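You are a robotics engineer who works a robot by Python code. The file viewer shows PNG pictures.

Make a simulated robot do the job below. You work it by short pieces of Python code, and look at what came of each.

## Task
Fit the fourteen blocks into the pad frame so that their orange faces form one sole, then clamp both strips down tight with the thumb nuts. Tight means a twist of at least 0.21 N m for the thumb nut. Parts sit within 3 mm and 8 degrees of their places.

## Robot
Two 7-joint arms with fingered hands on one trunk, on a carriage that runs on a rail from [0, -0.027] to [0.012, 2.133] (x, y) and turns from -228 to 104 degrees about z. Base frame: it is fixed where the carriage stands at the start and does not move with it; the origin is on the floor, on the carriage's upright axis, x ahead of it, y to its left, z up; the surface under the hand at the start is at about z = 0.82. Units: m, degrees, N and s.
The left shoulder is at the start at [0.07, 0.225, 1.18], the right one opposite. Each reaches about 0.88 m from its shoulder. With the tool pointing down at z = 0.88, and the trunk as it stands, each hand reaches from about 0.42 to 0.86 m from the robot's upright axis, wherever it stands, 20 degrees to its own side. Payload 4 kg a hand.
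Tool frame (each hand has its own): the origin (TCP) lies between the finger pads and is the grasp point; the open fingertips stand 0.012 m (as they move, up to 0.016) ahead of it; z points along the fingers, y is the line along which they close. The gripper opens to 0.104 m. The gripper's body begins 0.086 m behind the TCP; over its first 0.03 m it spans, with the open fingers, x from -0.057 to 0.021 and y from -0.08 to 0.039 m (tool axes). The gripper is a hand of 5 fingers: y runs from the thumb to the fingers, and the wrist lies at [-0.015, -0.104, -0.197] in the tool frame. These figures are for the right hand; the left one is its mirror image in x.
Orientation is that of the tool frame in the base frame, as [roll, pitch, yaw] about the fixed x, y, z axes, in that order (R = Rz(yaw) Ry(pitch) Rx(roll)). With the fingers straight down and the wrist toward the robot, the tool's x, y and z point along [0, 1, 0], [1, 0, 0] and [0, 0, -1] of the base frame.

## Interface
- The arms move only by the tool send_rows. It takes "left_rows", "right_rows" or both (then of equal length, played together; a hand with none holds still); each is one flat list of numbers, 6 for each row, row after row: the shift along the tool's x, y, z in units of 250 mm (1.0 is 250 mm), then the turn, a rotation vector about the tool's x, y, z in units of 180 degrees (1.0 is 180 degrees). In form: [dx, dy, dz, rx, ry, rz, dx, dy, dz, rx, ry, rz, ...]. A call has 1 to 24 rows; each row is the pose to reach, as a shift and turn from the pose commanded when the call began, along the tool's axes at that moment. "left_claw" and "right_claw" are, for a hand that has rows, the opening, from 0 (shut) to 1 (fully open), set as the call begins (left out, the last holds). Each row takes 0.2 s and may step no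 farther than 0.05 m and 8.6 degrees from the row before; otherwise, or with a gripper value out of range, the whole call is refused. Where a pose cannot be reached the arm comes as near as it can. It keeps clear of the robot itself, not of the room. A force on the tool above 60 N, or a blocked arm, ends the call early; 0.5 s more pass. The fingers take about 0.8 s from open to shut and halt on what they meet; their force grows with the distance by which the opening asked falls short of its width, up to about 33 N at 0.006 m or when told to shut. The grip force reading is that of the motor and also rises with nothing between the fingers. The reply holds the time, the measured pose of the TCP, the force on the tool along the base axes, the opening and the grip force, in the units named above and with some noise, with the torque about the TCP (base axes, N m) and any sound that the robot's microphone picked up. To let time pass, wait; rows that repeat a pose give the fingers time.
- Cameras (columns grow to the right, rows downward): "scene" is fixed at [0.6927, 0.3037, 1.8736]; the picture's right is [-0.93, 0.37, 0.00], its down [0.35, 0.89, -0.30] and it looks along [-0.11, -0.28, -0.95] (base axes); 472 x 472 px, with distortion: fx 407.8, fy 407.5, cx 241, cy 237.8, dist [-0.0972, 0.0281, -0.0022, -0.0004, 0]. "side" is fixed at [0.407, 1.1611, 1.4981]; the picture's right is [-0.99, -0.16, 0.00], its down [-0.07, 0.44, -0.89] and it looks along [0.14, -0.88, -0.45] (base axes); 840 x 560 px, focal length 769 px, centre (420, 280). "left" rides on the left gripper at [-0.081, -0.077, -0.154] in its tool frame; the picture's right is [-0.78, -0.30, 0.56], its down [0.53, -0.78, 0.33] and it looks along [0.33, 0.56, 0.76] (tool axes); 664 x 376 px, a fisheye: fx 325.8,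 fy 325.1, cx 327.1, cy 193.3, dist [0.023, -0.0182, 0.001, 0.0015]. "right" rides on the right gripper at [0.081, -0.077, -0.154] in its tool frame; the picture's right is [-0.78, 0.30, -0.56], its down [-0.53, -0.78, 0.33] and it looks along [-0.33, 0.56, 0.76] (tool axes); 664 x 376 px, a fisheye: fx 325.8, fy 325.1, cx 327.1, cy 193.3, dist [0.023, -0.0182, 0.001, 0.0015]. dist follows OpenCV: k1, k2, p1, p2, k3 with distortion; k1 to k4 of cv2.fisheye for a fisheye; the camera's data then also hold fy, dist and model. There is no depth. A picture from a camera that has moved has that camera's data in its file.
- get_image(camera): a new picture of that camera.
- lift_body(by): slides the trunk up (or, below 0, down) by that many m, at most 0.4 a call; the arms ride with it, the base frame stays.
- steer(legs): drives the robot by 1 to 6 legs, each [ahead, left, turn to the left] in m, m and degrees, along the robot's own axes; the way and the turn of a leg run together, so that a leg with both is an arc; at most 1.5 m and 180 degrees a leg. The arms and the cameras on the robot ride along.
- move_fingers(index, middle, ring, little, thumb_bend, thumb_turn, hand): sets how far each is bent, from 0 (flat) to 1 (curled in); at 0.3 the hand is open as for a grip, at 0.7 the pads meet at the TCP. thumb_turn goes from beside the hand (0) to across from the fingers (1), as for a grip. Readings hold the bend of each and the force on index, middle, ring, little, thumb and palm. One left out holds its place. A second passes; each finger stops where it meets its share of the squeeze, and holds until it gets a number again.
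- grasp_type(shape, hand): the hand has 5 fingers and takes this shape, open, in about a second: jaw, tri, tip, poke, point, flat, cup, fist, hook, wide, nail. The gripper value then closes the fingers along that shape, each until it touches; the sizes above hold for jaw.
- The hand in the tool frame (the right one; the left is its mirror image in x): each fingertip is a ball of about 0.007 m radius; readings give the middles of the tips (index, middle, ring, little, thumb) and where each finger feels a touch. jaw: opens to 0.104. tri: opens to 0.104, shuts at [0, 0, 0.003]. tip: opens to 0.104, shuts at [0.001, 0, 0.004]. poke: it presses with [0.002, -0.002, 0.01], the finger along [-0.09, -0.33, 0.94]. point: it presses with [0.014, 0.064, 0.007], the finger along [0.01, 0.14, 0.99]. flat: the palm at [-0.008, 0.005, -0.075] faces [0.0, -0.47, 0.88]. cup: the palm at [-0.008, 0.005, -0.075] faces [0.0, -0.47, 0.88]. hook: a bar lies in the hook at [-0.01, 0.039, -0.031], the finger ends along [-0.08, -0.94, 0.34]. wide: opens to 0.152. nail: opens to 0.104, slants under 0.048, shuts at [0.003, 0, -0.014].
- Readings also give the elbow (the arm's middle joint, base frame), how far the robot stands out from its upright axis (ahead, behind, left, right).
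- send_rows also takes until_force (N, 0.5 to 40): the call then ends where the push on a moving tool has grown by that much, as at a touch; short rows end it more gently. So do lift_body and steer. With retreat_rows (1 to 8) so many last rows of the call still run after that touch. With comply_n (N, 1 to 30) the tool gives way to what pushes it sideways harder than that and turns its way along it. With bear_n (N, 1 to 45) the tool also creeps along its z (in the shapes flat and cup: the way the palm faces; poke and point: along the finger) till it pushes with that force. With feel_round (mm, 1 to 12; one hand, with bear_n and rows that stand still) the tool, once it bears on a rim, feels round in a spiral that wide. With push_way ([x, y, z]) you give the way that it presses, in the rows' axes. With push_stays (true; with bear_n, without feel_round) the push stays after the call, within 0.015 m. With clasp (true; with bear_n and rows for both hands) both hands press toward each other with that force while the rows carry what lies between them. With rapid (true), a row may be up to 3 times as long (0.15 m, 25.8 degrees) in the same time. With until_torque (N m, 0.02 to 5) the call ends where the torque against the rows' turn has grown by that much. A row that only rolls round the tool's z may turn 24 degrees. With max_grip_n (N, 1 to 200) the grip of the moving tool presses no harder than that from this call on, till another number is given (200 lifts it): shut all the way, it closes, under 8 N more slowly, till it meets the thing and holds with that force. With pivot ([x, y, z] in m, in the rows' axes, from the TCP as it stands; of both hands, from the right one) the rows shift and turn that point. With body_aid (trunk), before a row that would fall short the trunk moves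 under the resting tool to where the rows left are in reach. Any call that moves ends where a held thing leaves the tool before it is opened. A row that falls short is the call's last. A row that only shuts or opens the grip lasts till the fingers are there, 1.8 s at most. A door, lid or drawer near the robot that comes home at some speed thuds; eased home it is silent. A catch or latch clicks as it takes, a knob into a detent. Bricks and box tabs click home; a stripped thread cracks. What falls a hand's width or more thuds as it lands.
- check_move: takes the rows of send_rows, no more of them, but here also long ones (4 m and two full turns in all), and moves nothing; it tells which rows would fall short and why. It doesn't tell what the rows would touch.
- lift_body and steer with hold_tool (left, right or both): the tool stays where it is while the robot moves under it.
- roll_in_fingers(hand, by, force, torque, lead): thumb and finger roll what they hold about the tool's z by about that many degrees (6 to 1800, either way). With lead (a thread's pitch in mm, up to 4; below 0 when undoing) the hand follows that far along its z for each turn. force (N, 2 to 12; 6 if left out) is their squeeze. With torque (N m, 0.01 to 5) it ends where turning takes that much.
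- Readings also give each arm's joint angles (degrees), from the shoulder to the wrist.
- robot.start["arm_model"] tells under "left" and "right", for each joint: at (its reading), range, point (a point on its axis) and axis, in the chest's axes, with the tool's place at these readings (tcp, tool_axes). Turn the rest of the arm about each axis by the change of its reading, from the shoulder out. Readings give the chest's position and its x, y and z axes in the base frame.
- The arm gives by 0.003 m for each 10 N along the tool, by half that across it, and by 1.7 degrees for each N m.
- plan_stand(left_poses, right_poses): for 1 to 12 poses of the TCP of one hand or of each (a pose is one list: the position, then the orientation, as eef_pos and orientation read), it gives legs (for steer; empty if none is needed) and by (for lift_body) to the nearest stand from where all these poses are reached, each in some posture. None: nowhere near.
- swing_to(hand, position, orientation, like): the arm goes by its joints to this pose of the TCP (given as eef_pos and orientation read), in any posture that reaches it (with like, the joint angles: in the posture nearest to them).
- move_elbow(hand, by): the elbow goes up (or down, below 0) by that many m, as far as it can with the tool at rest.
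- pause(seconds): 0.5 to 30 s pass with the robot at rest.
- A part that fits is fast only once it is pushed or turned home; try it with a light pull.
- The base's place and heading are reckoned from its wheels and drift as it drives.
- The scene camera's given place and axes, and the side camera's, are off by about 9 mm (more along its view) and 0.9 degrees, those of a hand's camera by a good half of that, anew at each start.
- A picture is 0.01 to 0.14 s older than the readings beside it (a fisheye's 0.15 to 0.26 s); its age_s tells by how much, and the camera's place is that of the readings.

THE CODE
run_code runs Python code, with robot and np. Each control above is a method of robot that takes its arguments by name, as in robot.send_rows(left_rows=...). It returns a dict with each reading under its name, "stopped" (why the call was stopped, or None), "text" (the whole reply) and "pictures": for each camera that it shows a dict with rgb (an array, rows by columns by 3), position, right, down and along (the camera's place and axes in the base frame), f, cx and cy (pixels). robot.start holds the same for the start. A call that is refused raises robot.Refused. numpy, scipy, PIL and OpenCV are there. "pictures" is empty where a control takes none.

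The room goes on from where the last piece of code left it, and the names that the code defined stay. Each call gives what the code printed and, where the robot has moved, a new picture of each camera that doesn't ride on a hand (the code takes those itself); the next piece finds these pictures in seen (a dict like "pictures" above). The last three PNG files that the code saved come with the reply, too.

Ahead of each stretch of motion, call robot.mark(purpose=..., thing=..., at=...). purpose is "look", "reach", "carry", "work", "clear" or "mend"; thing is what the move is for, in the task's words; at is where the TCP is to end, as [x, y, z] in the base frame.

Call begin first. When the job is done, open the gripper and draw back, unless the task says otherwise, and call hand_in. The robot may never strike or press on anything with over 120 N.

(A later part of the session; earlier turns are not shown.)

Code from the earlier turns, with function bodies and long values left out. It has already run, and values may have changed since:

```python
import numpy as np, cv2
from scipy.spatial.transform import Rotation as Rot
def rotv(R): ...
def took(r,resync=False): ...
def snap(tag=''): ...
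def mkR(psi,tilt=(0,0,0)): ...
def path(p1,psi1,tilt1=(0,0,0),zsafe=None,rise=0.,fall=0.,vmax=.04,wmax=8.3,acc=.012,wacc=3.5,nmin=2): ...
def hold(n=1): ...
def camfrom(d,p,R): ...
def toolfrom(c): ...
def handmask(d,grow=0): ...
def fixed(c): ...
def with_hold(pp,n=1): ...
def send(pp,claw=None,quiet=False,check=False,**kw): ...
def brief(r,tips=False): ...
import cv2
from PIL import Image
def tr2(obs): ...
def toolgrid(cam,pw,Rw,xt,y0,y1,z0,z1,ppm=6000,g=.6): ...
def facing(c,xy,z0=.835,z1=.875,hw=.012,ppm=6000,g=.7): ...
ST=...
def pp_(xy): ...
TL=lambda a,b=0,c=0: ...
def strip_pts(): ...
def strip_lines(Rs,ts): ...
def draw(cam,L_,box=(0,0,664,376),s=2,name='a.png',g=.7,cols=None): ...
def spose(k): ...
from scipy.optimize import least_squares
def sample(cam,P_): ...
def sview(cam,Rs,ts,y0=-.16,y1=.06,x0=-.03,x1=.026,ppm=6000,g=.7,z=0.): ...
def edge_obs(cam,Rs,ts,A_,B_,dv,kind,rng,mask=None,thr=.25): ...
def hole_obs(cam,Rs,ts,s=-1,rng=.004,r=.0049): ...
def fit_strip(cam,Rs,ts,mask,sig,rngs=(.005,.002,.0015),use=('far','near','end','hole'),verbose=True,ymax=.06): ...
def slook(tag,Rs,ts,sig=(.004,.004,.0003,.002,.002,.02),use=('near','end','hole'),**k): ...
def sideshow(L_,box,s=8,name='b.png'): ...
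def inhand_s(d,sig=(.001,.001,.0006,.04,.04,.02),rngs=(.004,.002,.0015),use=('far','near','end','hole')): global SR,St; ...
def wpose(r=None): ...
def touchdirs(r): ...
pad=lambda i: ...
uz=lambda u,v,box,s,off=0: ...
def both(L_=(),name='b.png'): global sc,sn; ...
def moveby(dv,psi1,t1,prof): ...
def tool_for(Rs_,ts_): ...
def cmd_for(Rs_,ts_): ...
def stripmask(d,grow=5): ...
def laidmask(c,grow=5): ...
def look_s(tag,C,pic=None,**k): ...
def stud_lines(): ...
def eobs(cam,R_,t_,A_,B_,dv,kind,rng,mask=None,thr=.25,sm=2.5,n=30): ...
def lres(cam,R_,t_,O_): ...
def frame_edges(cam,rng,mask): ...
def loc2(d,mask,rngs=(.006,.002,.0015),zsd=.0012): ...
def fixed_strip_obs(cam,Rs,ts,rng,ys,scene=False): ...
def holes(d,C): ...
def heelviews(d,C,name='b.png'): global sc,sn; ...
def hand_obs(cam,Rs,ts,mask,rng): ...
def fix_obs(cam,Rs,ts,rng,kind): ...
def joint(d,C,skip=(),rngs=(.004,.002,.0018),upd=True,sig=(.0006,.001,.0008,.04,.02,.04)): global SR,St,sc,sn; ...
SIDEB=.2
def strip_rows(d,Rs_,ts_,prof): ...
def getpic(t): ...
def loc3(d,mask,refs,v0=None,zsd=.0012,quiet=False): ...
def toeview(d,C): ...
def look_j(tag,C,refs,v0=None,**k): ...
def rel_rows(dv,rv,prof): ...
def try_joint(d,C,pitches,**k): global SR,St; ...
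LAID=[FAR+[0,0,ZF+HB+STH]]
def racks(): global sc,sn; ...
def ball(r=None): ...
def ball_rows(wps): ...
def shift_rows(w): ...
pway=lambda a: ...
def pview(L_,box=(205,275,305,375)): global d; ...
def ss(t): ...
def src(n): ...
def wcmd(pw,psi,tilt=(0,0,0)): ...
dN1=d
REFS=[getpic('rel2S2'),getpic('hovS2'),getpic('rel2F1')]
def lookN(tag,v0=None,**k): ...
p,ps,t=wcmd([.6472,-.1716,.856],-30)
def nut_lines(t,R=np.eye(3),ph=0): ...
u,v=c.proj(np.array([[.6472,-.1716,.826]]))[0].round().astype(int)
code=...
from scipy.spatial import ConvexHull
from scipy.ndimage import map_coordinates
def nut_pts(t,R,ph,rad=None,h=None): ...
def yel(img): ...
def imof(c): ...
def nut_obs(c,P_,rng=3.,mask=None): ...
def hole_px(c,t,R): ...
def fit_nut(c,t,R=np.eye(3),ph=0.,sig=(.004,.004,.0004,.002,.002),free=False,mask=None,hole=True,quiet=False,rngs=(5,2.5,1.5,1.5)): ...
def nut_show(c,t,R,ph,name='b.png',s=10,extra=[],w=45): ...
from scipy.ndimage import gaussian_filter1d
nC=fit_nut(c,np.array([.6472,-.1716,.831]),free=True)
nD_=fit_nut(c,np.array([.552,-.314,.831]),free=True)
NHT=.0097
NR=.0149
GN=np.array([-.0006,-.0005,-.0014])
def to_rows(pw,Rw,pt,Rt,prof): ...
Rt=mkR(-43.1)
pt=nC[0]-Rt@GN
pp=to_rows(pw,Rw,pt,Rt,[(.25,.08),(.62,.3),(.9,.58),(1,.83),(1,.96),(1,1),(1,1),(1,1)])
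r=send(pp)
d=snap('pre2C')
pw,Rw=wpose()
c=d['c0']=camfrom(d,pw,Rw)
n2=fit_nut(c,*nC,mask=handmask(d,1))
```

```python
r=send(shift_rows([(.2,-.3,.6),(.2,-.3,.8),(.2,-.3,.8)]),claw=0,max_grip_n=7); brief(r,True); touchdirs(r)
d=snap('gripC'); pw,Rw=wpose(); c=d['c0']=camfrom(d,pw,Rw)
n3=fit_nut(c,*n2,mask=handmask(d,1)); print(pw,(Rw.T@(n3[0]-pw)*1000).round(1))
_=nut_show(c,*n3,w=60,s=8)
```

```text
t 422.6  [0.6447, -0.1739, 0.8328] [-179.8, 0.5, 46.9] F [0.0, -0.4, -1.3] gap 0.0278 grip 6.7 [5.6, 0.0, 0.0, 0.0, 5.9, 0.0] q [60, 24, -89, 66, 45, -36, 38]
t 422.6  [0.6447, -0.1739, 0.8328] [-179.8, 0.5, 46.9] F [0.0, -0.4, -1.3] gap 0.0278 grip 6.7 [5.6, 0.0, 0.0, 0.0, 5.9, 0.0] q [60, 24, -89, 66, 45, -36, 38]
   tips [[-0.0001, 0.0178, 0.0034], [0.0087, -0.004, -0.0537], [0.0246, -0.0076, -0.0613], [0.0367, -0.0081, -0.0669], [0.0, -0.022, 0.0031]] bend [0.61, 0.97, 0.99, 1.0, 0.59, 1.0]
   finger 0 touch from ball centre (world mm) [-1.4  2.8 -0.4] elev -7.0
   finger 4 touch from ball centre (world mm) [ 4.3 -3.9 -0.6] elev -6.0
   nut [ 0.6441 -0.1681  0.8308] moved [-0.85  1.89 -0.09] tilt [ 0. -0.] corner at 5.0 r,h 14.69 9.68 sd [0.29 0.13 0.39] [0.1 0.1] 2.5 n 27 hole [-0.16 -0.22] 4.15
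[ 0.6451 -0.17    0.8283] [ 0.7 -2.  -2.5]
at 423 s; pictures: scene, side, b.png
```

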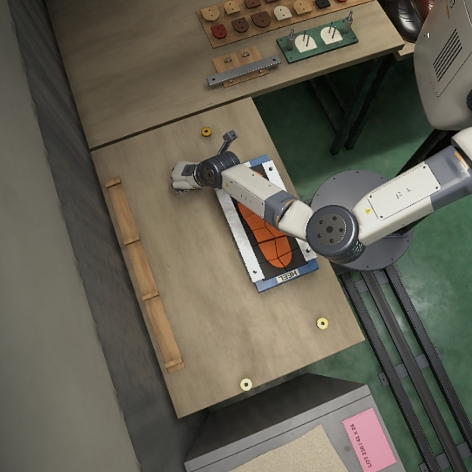

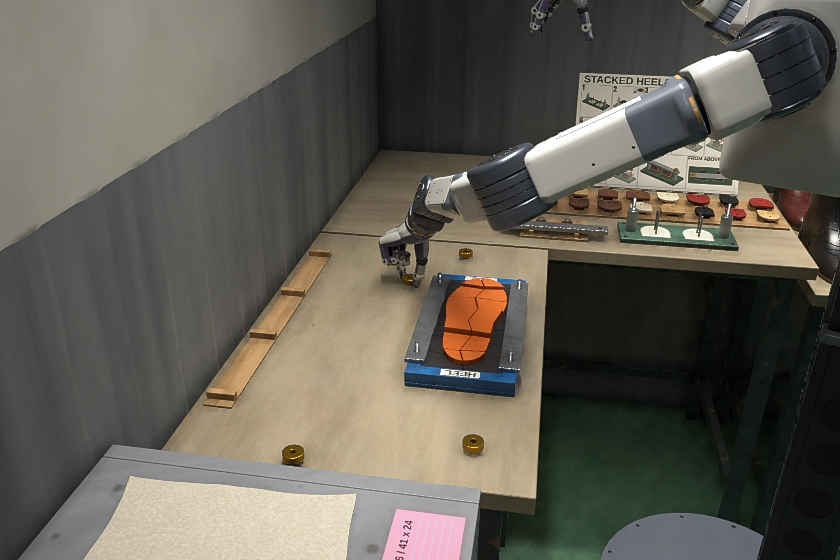

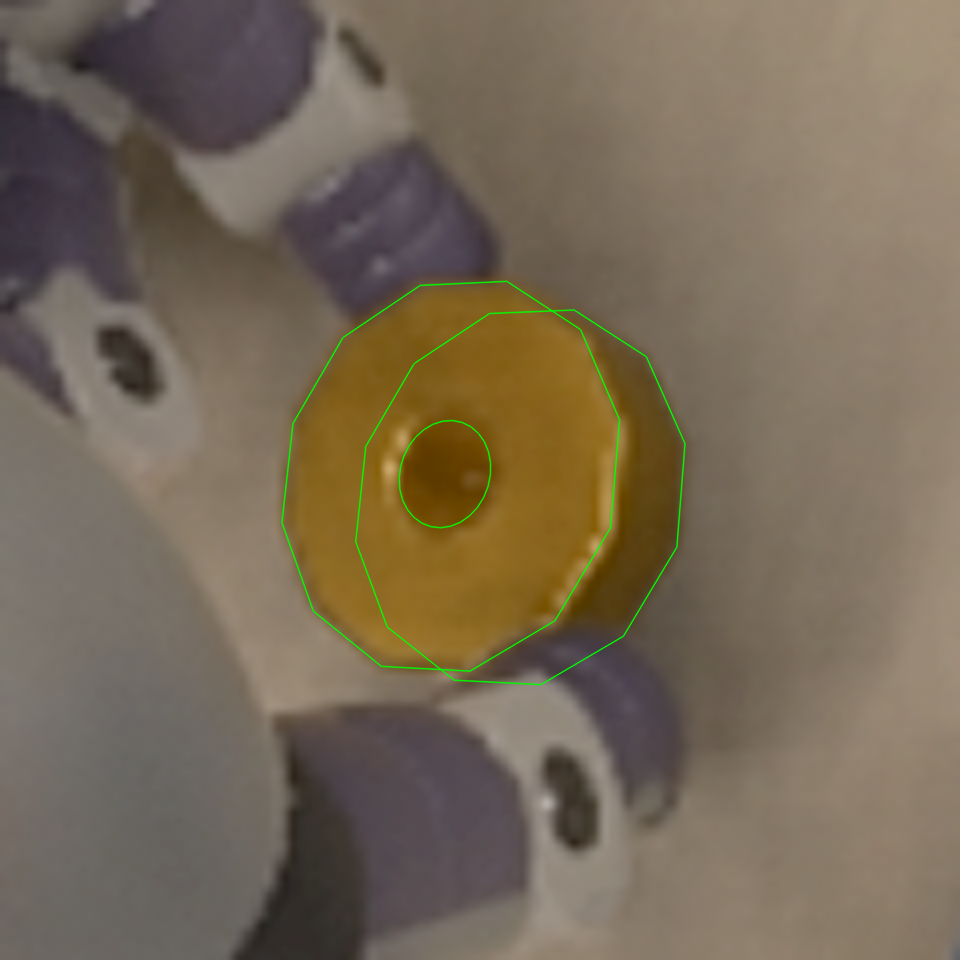

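```python
NI_t=Rw.T@(n3[0]-pw); NI_R=Rw.T@n3[1]; NI_ph=n3[2]
NTOT=.0157
def nut_cmd(st,gap,psi):
    Rt=mkR(psi); pt=np.r_[ST[st],.8672+gap+NTOT]-Rt@NI_t; return wcmd(pt,psi)
robot.mark(purpose='carry',thing='thumb nut',at=[.582,-.128,.890])
p,ps,t=nut_cmd('FT',.006,-43.1)
pp=with_hold(path(p,ps,t,zsafe=.901,vmax=.03,acc=.009),2)
r=send(pp,check=True); brief(r,True)
d=snap('hovC'); pw,Rw=wpose(); c=d['c0']=camfrom(d,pw,Rw)
_=draw(c,nut_lines(pw+Rw@NI_t)+stud_lines()+strip_lines(np.eye(3),LAID[0]),(0,0,664,376),2,'a.png')
n4=fit_nut(c,pw+Rw@NI_t,Rw@NI_R,NI_ph,sig=(.001,.001,.0005,.05,.05),mask=handmask(d,1)); print(pw,(Rw.T@(n4[0]-pw)*1000).round(1))
_=nut_show(c,*n4,w=60,s=8,extra=stud_lines())
print(LAID)
```

```text
t 424.7  [0.5806, -0.1298, 0.8881] [-179.4, 0.1, 47.0] F [0.2, 0.0, -0.9] gap 0.0273 grip 6.9 [5.6, 0.0, 0.1, 0.0, 5.7, 0.0] q [60, 37, -88, 93, 37, -48, 51]
t 424.7  [0.5806, -0.1298, 0.8881] [-179.4, 0.1, 47.0] F [0.2, 0.0, -0.9] gap 0.0273 grip 6.9 [5.6, 0.0, 0.1, 0.0, 5.7, 0.0] q [60, 37, -88, 93, 37, -48, 51]
   tips [[-0.0001, 0.0178, 0.0034], [0.0091, -0.0018, -0.0589], [0.0246, -0.0038, -0.0661], [0.0371, -0.0042, -0.0694], [0.0, -0.022, 0.0031]] bend [0.61, 1.0, 1.0, 1.0, 0.59, 1.0]
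   nut [ 0.5803 -0.1242  0.8859] moved [ 0.25 -0.13 -0.2 ] tilt [4.9 0. ] corner at 6.5 r,h 14.53 9.63 sd [0.35 0.19 0.47] [1.5 1.6] 2.4 n 26 hole [-0.18 -0.25] 4.42
[ 0.581  -0.1259  0.8836] [ 0.7 -1.7 -2.3]
[array([0.5809, 0.0023, 0.8503]), array([0.4324, 0.0021, 0.8503])]
at 425 s; pictures: scene, side, a.png, b.png
```

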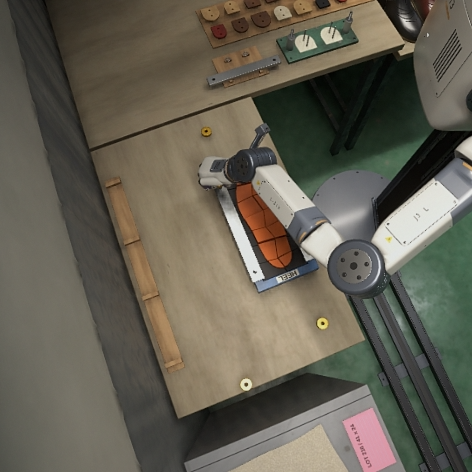

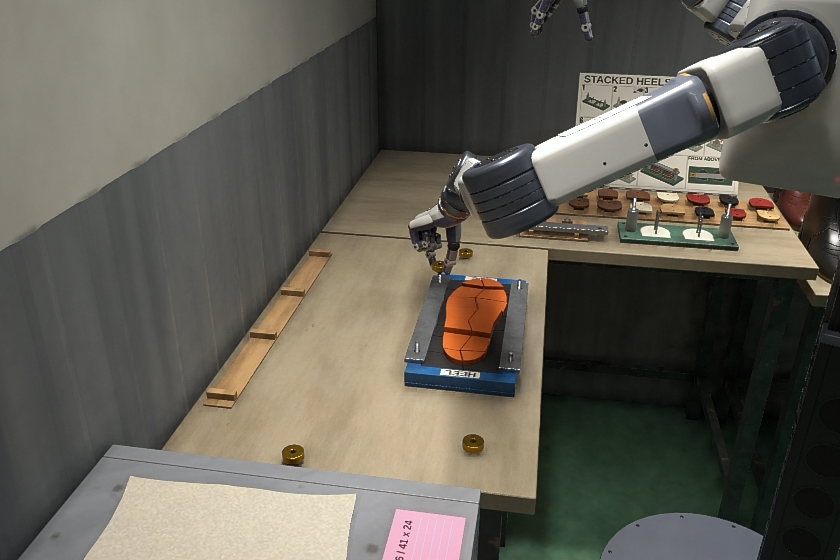

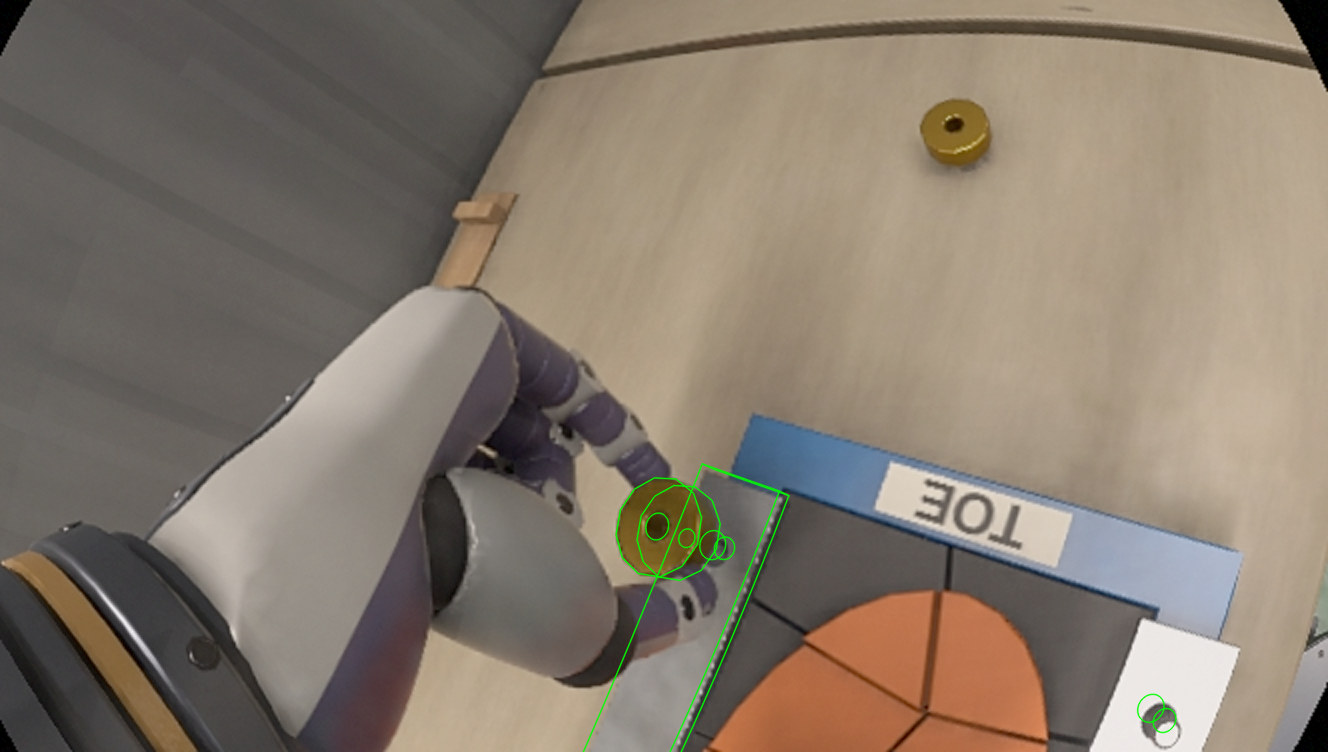

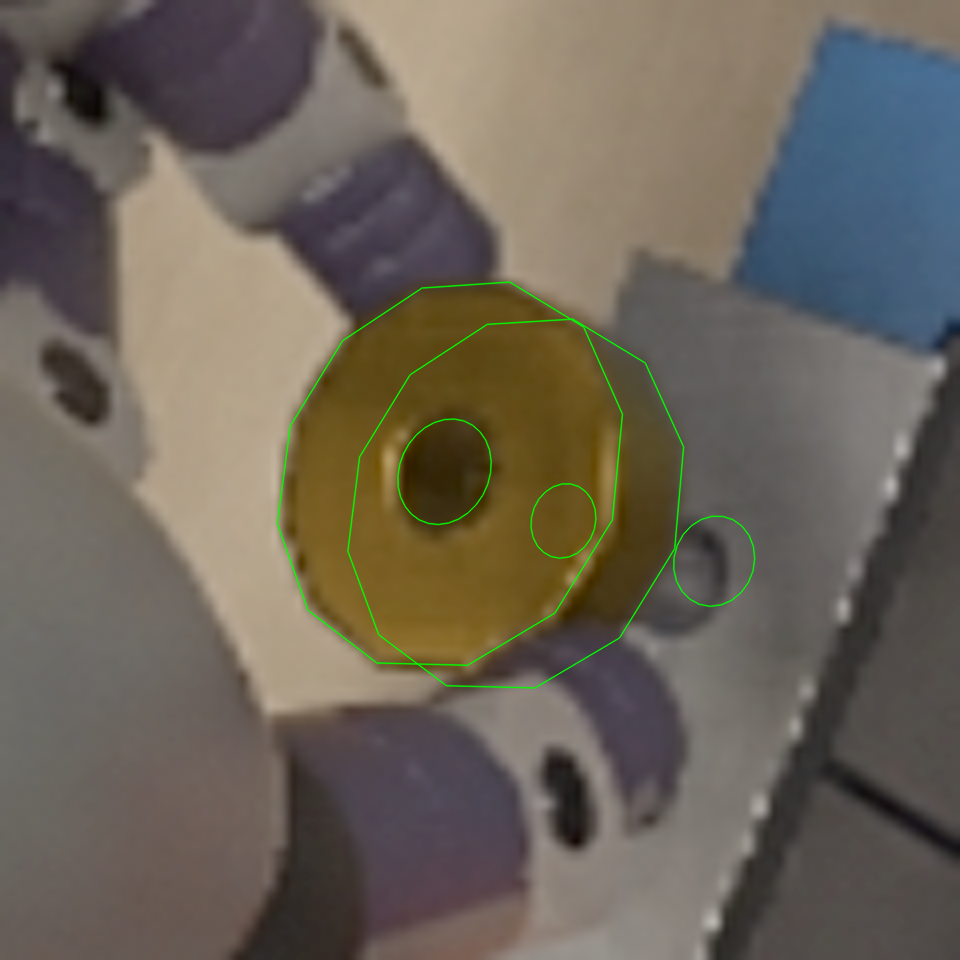

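```python
code='''
def nutmask(d,grow=5):
    c=camfrom(d,np.zeros(3),np.eye(3)); m=np.zeros((376,664),np.uint8)
    cv2.fillConvexPoly(m,cv2.convexHull(c.proj(nut_pts(NI_t,NI_R,NI_ph,.016,.016)).round().astype(np.int32)),1)
    return cv2.dilate(m,np.ones((2*grow+1,)*2,np.uint8))==0
def studmask(c):
    m=np.zeros((376,664),np.uint8)
    for k in NUTON:
        cv2.fillConvexPoly(m,cv2.convexHull(c.proj(nut_pts(np.r_[ST[k],.867],np.eye(3),0,.018,.017)).round().clip(-2000,2000).astype(np.int32)),1)
    return m==0
def stud_full(st):
    th=np.linspace(0,6.3,30); return [np.c_[r*np.cos(th),r*np.sin(th),0*th]+np.r_[ST[st],z] for r,z in ((.003,.8672),(.004,.8662),(.004,.8503))]
def nlook(tag,st,v0=None,refs=None,d=None,show=True):
    d=d or snap(tag); c0=camfrom(d,*wpose(d['r'])); m=handmask(d,2)&nutmask(d)&laidmask(c0,4)&studmask(c0); loc3(d,m,refs or NREFS,v0)
    pw,Rw=toolfrom(d['loc']); t=pw+Rw@NI_t; R=Rw@NI_R; b=t-R[:,2]*NTOT
    d['off']=(b-np.r_[ST[st],.8672])*1000; print('   nut bottom - stud top (mm)',d['off'].round(2),'tilt',np.degrees(rotv(R))[:2].round(1))
    if show:
        nut_show(d['loc'],t,R,NI_ph,w=60,s=8,extra=stud_full(st))
        sc=fixed('side'); sc.cx+=SIDEB; u,v=sc.proj(np.r_[ST[st],.868][None])[0].round().astype(int); P_=nut_pts(t,R,NI_ph)
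        a=draw(sc,[np.vstack([P_[:12],P_[:1]]),np.vstack([P_[12:],P_[12:13]])]+stud_full(st),(u-22,v-26,u+22,v+18),16,None); b=draw(sc,[],(u-22,v-26,u+22,v+18),16,None)
        Image.fromarray(np.hstack([a,b])).save('a.png')
    return d
'''
open('lib21.py','w').write(code); exec(code)
NUTON=[]; NREFS=[getpic('relN'),dN1]+REFS
d=nlook('hovC','FT',d=d); v=d['v']
d=nlook('hovC','FT',d=d,v0=v,refs=REFS,show=False)
m=d['mask'].copy(); 
try: loc2(d,m)
except Exception as e: print(e)
d=nlook('hovC','FT',d=d,v0=v)
```

```text
hovC seen-meas [ 2.75 -2.75 -0.85] [ 0.05 -0.01  0.1 ] sd [0.28 0.22 0.79] n 26 med 0.1
   nut bottom - stud top (mm) [ 1.84 -3.73  1.87] tilt [0.6 0. ]
hovC seen-meas [ 2.35 -2.65  0.26] [ 0.01 -0.03  0.07] sd [0.23 0.21 0.76] n 25 med 0.05
   nut bottom - stud top (mm) [ 1.45 -3.63  2.98] tilt [ 0.6 -0. ]
hovC seen-meas [ 0.  -2.8 -0.4] [ 0.01 -0.02 -0.01] sd [4.   0.24 1.01] {'iy-1': (2, -0.1), 'oy-1': (8, 0.04)}
hovC seen-meas [ 2.75 -2.76 -0.84] [ 0.05 -0.01  0.09] sd [0.28 0.22 0.79] n 26 med 0.1
   nut bottom - stud top (mm) [ 1.84 -3.73  1.88] tilt [ 0.6 -0. ]
at 425 s; pictures: b.png, a.png
```

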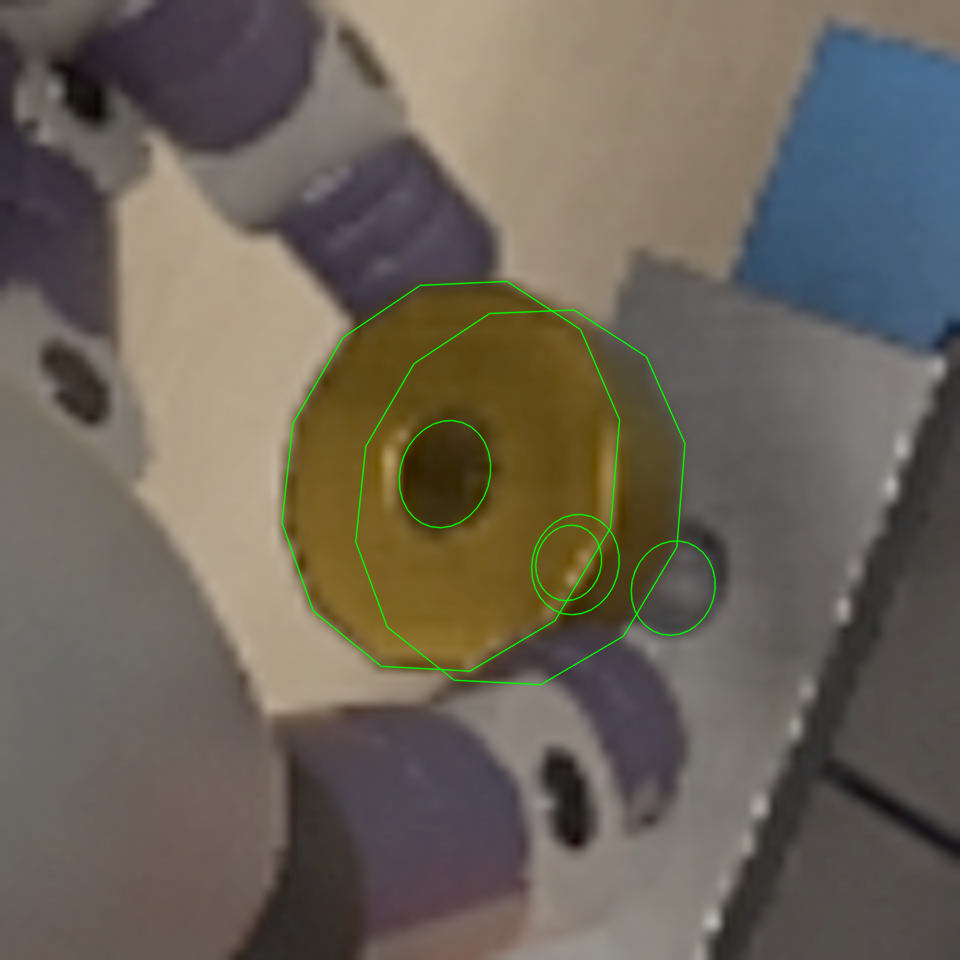

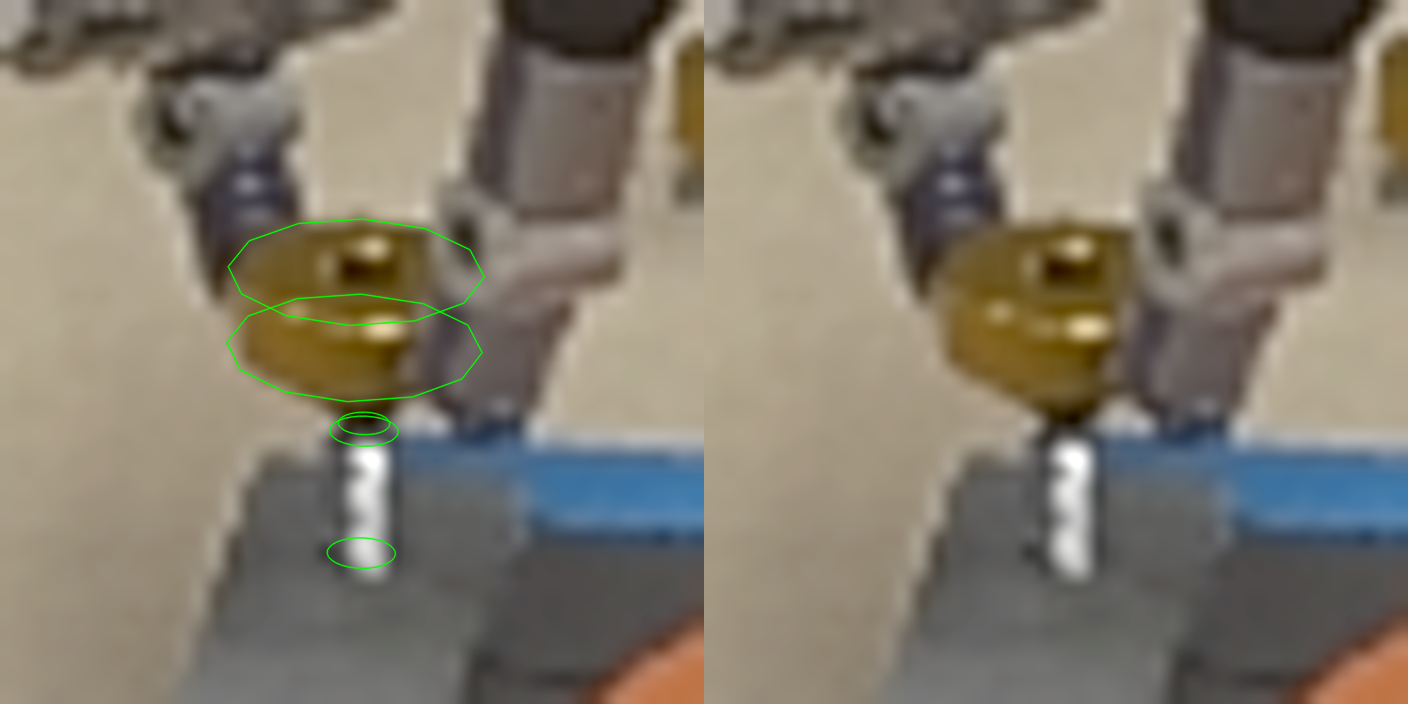

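```python
dC1=d; NREFS=[dC1]+NREFS
r=send(rel_rows((-1.4,3.7,-.3),(-.5,0,0),[(.4,0),(.85,.5),(1,1),(1,1),(1,1)])); brief(r,True)
d=nlook('hovC2','FT',v0=dC1['v'])
```

```text
t 426.0  [0.58, -0.1259, 0.8872] [-180.0, 0.3, 47.0] F [0.1, 0.7, -0.1] gap 0.0273 grip 6.6 [5.6, 0.1, 0.0, 0.1, 5.7, 0.1] q [60, 38, -88, 94, 36, -48, 51]
t 426.0  [0.58, -0.1259, 0.8872] [-180.0, 0.3, 47.0] F [0.1, 0.7, -0.1] gap 0.0273 grip 6.6 [5.6, 0.1, 0.0, 0.1, 5.7, 0.1] q [60, 38, -88, 94, 36, -48, 51]
   tips [[-0.0001, 0.0178, 0.0034], [0.0091, -0.0018, -0.0589], [0.0246, -0.0038, -0.0661], [0.0371, -0.0042, -0.0694], [0.0, -0.022, 0.0031]] bend [0.61, 1.0, 1.0, 1.0, 0.59, 1.0]
hovC2 seen-meas [ 2.41 -3.31 -0.37] [0.   0.   0.06] sd [0.16 0.17 0.43] n 49 med 0.03
   nut bottom - stud top (mm) [ 0.98 -0.52  1.43] tilt [ 0.  -0.3]
at 426 s; pictures: scene, side, b.png, a.png
```

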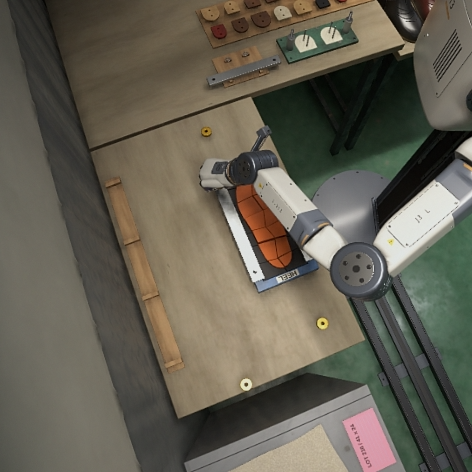

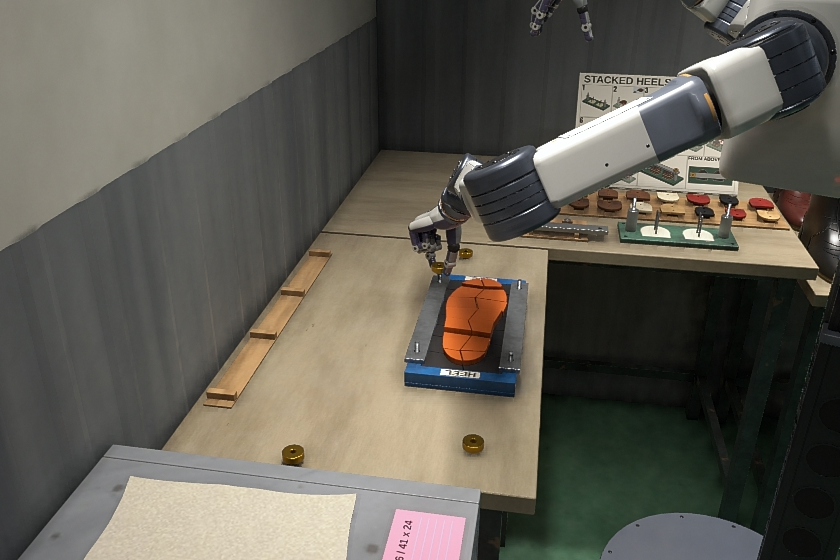

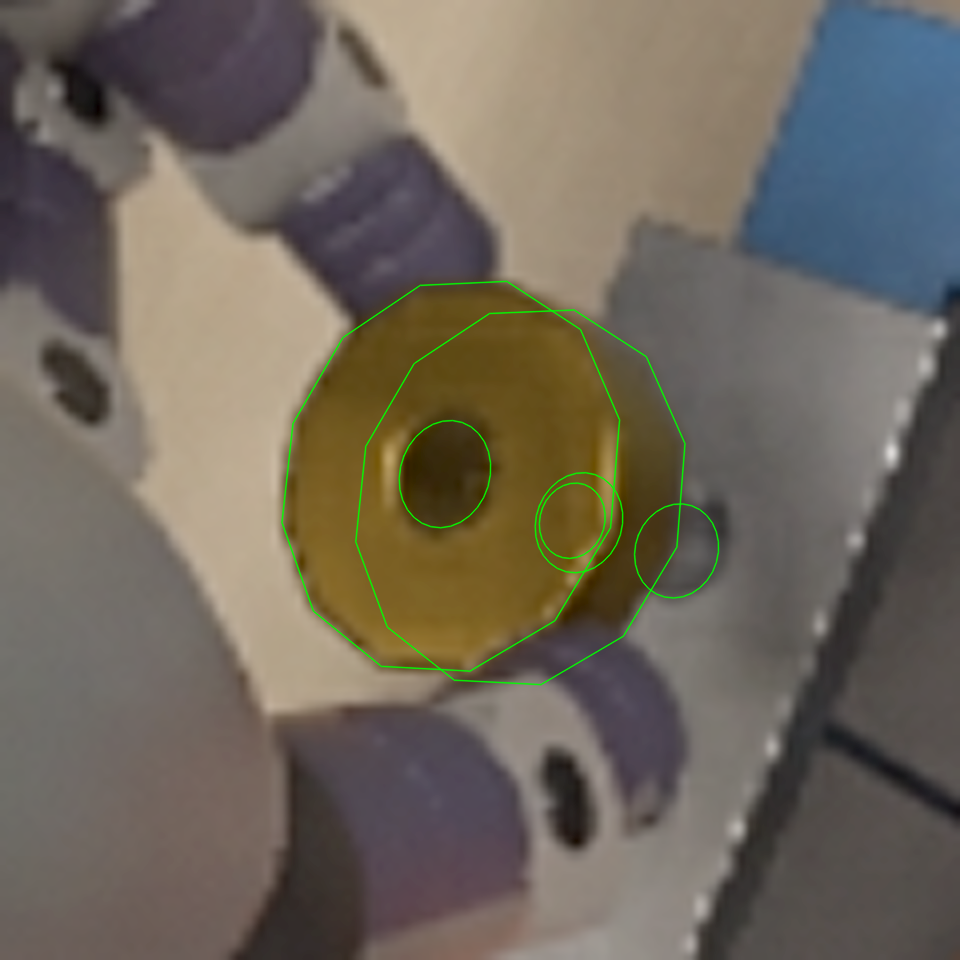

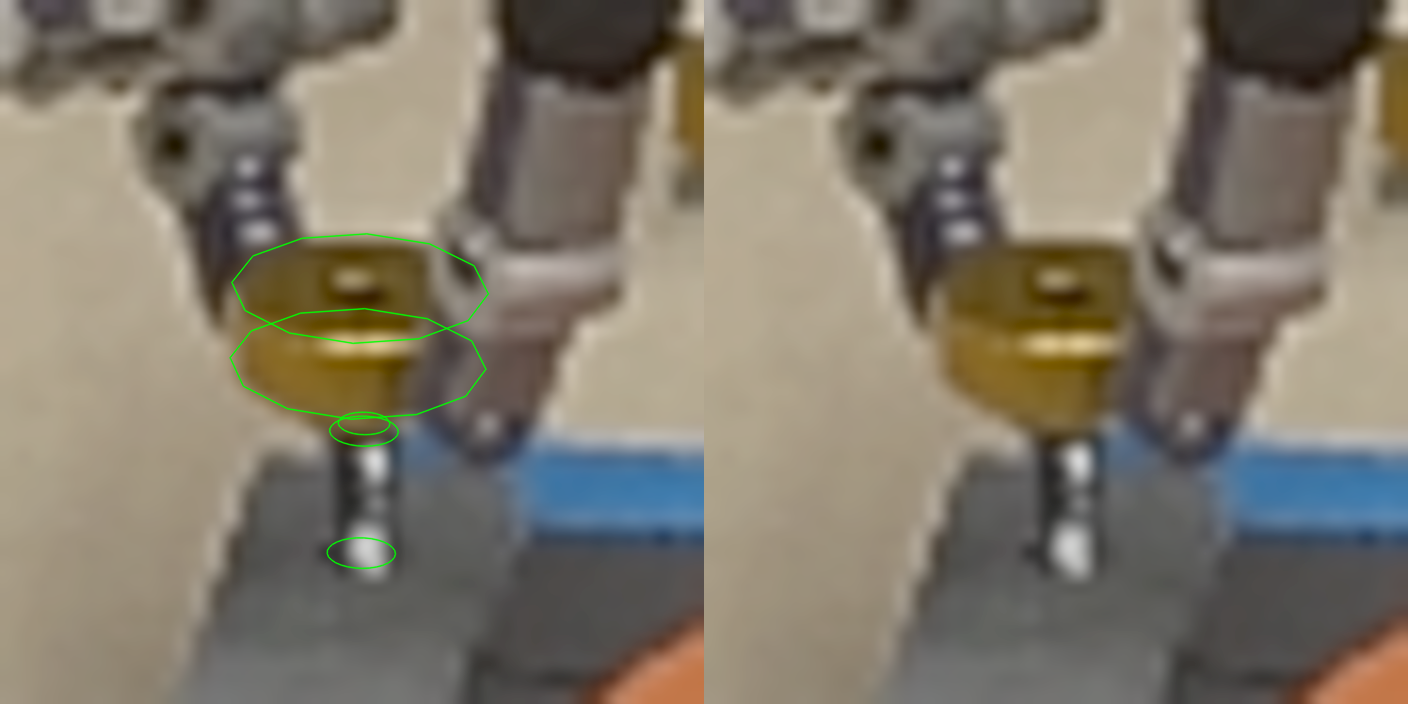

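```python
dC2=d
robot.mark(purpose='carry',thing='thumb nut',at=[.579,-.1255,.883])
r=send(shift_rows([(-.6,.35,0),(-.9,.5,-.6),(-.9,.5,-1.2)]))
r=send(hold(7),bear_n=2.5); brief(r,True); touchdirs(r); print(r['text'][:700])
d=nlook('setC','FT',v0=dC2['v'])
```

```text
t 426.8  [0.5795, -0.1243, 0.8854] [-180.0, 0.3, 47.0] F [0.3, 0.2, -0.6] gap 0.0273 grip 6.6 [5.5, 0.1, 0.0, 0.0, 5.8, 0.0] q [60, 38, -88, 94, 36, -48, 51]
t 428.6  [0.5784, -0.1267, 0.8786] [-180.0, 0.3, 47.0] F [0.2, -0.3, -0.7] gap 0.0273 grip 7.2 [5.5, 0.0, 0.0, 0.1, 5.7, 0.0] q [59, 38, -88, 93, 35, -47, 52]
t 428.6  [0.5784, -0.1267, 0.8786] [-180.0, 0.3, 47.0] F [0.2, -0.3, -0.7] gap 0.0273 grip 7.2 [5.5, 0.0, 0.0, 0.1, 5.7, 0.0] q [59, 38, -88, 93, 35, -47, 52]
   tips [[-0.0001, 0.0178, 0.0034], [0.0091, -0.0018, -0.0589], [0.0246, -0.0038, -0.0661], [0.0371, -0.0042, -0.0694], [0.0, -0.022, 0.0031]] bend [0.61, 1.0, 1.0, 1.0, 0.59, 1.0]
   finger 0 touch from ball centre (world mm) [-2.3  3.1 -0.4] elev -6.0
   finger 4 touch from ball centre (world mm) [ 3.9 -4.3  0.4] elev 4.0
clock: 428.6
left_eef_pos: [0.5784, -0.1267, 0.8786]
left_orientation: [-180.0, 0.3, 47.0]
left_contact_force: [0.2, -0.3, -0.7]
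left_mean force: [0.23, -0.24, -0.49]
left_moment: [0.01, 0.01, 0.0]
left_finger_gap: 0.0273
left_grasp_force: 7.2
left_shape: tip
left_bend: [0.61, 1.0, 1.0, 1.0, 0.59, 1.0]
left_finger forces: [5.5, 0.0, 0.0, 0.1, 5.7, 0.0]
left_fingertips: [[-0.0001, 0.0178, 0.0034], [0.0091, -0.0018, -0.0589], [0.0246, -0.0038, -0.0661], [0.0371, -0.0042, -0.0694], [0.0, -0.022, 0.0031]]
left_touch: [[0.0006, 0.014, 0.0038], -, -, -, [-0.0005, -0.0162, 0.0027]]
left_joint angles: [59.0, 38.0, -88.3, 93.3, 35.0, -47.0, 51.5]
left_elbow: [0.439, 0.2546, 1.1701]
right_eef_pos: [0.
setC seen-meas [ 3.2  -1.85 -0.19] [ 0.   -0.01  0.08] sd [0.15 0.16 0.41] n 49 med 0.03
   nut bottom - stud top (mm) [ 0.16  0.14 -7.  ] tilt [ 0.  -0.3]
at 429 s; pictures: scene, side, b.png, a.png
```

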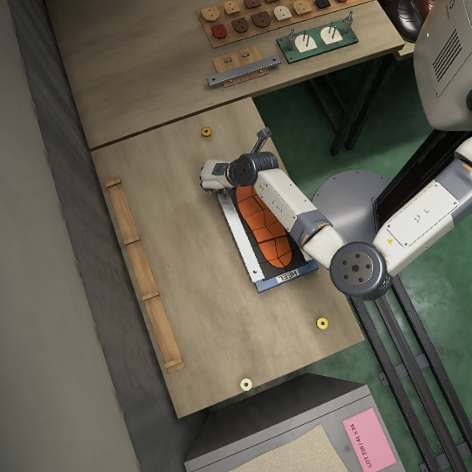

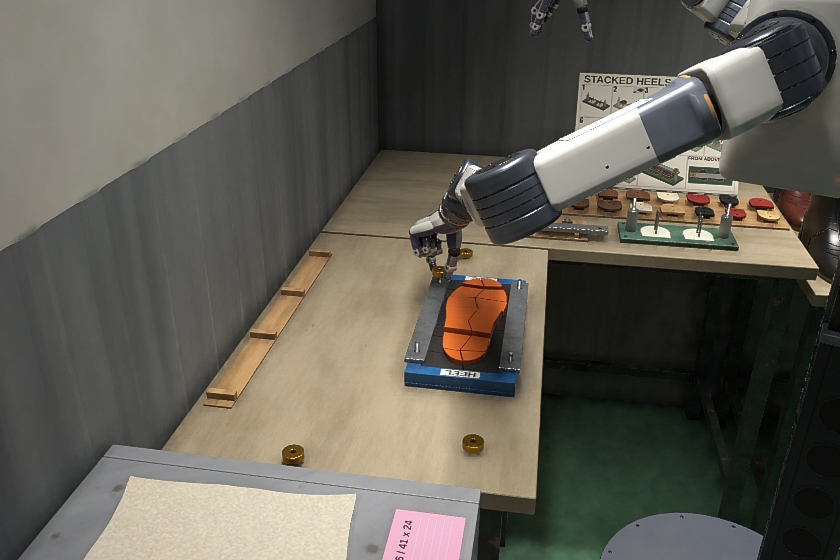

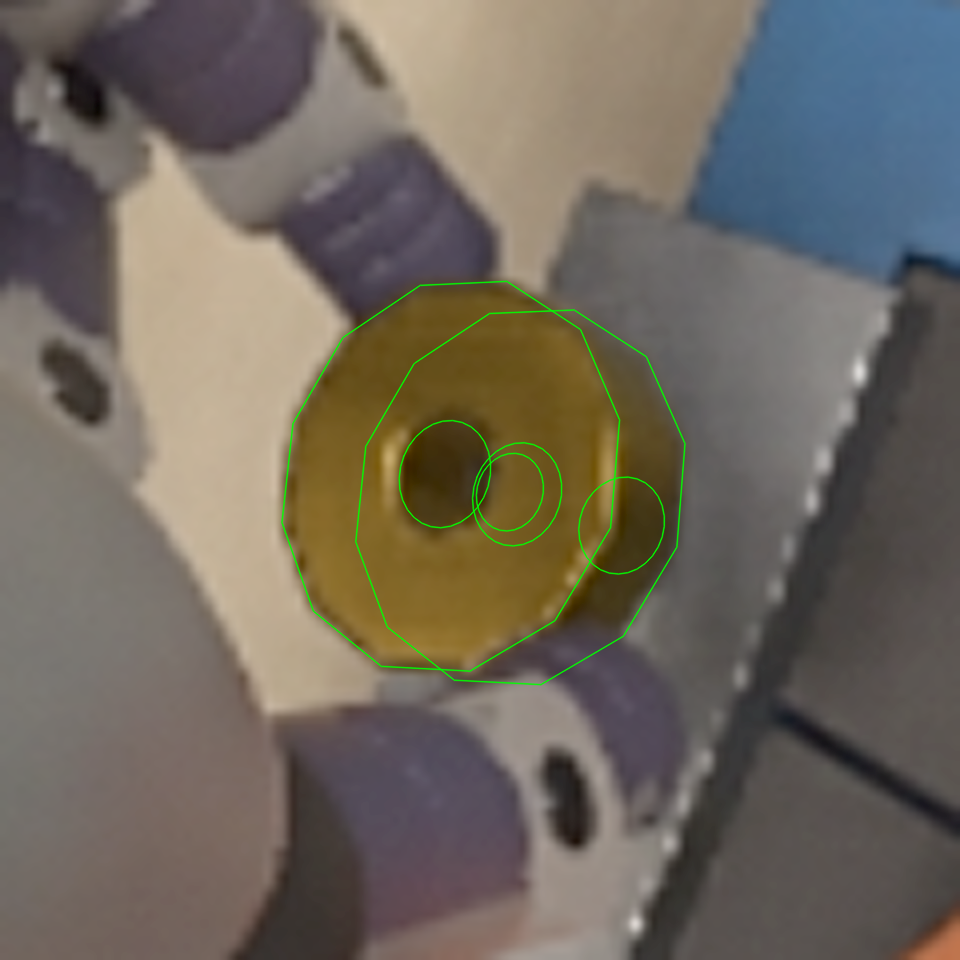

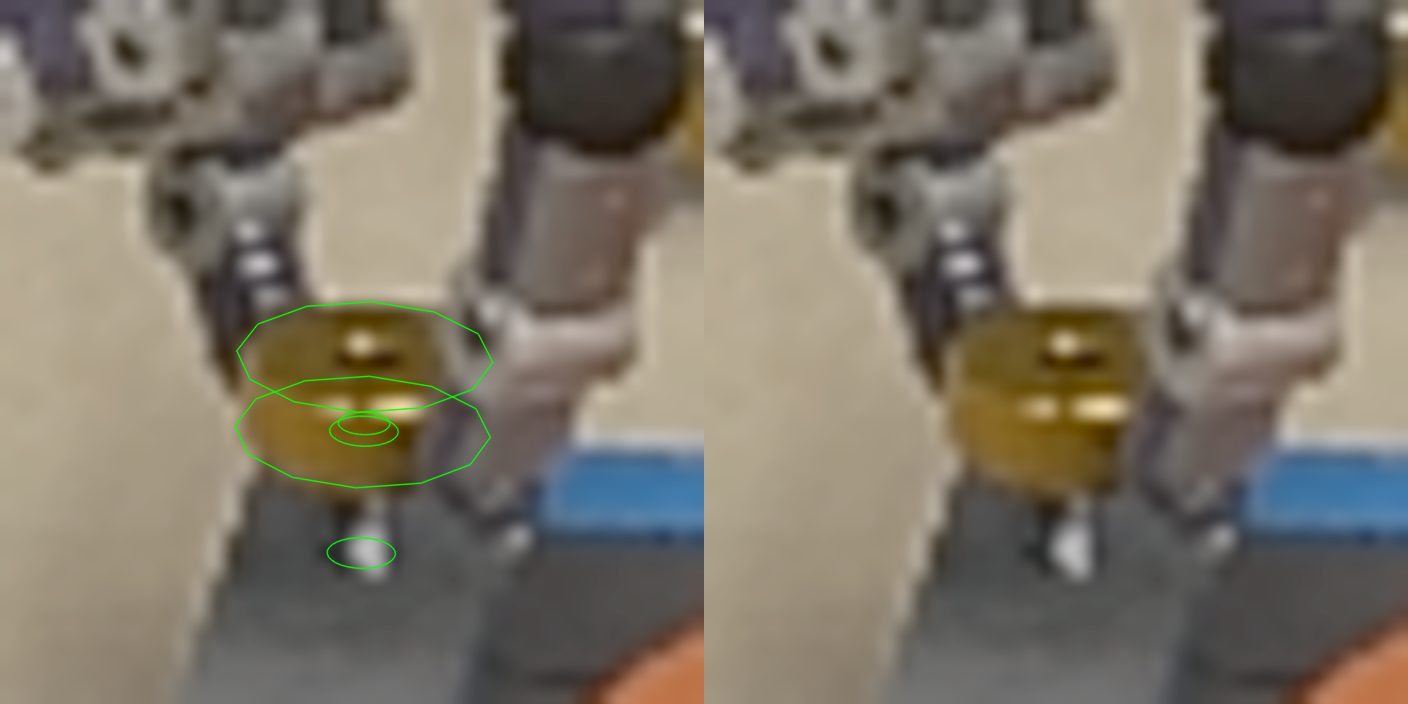

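```python
dC3=d
r=send(hold(7),bear_n=2.5); brief(r,True); touchdirs(r); print(r['left_mean force'] if 'left_mean force' in r else [k for k in r if 'mean' in k], r.get('sound'), r['stopped'])
d=nlook('set2C','FT',v0=dC3['v'])
print([l for l in r['text'].split('\n') if not l.startswith(('left_','right_'))])
```

```text
t 430.3  [0.578, -0.1264, 0.873] [-180.0, 0.3, 47.0] F [-1.1, 0.5, 1.1] gap 0.0272 grip 7.1 [5.1, 0.0, 0.0, 0.1, 6.1, 0.1] q [58, 38, -88, 92, 34, -46, 52]
t 430.3  [0.578, -0.1264, 0.873] [-180.0, 0.3, 47.0] F [-1.1, 0.5, 1.1] gap 0.0272 grip 7.1 [5.1, 0.0, 0.0, 0.1, 6.1, 0.1] q [58, 38, -88, 92, 34, -46, 52]
   tips [[-0.0001, 0.0178, 0.0034], [0.0091, -0.0018, -0.0589], [0.0246, -0.0038, -0.0661], [0.0371, -0.0042, -0.0694], [0.0, -0.022, 0.0031]] bend [0.61, 1.0, 1.0, 1.0, 0.59, 1.0]
   finger 0 touch from ball centre (world mm) [-1.3  3.6  0.9] elev 13.0
   finger 4 touch from ball centre (world mm) [ 4.1 -4.2  0.2] elev 2.0
[0.04, -0.12, -0.4] None None
set2C seen-meas [ 3.51 -2.28 -0.86] [ 0.01 -0.01  0.06] sd [0.15 0.15 0.4 ] n 48 med 0.03
   nut bottom - stud top (mm) [  0.08   0.01 -13.26] tilt [ 0.  -0.3]
['clock: 430.3', "left joints allow a turn about the tool's z of: [30.0, -170.0]", 'trunk travel left (down, up): [-0.811, 0.129]', 'robot x, y, heading: [-0.0012, -0.0237, -21.2]', 'stands out: [0.626, 0.961, 2.268, 0.599]', 'chest position: [0.0013, -0.0246, 1.3138]', 'chest axes: [[0.9331, -0.3595, 0.0002], [0.3595, 0.9331, 0.0], [-0.0002, 0.0, 1.0]]']
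at 430 s; pictures: scene, side, b.png, a.png
```

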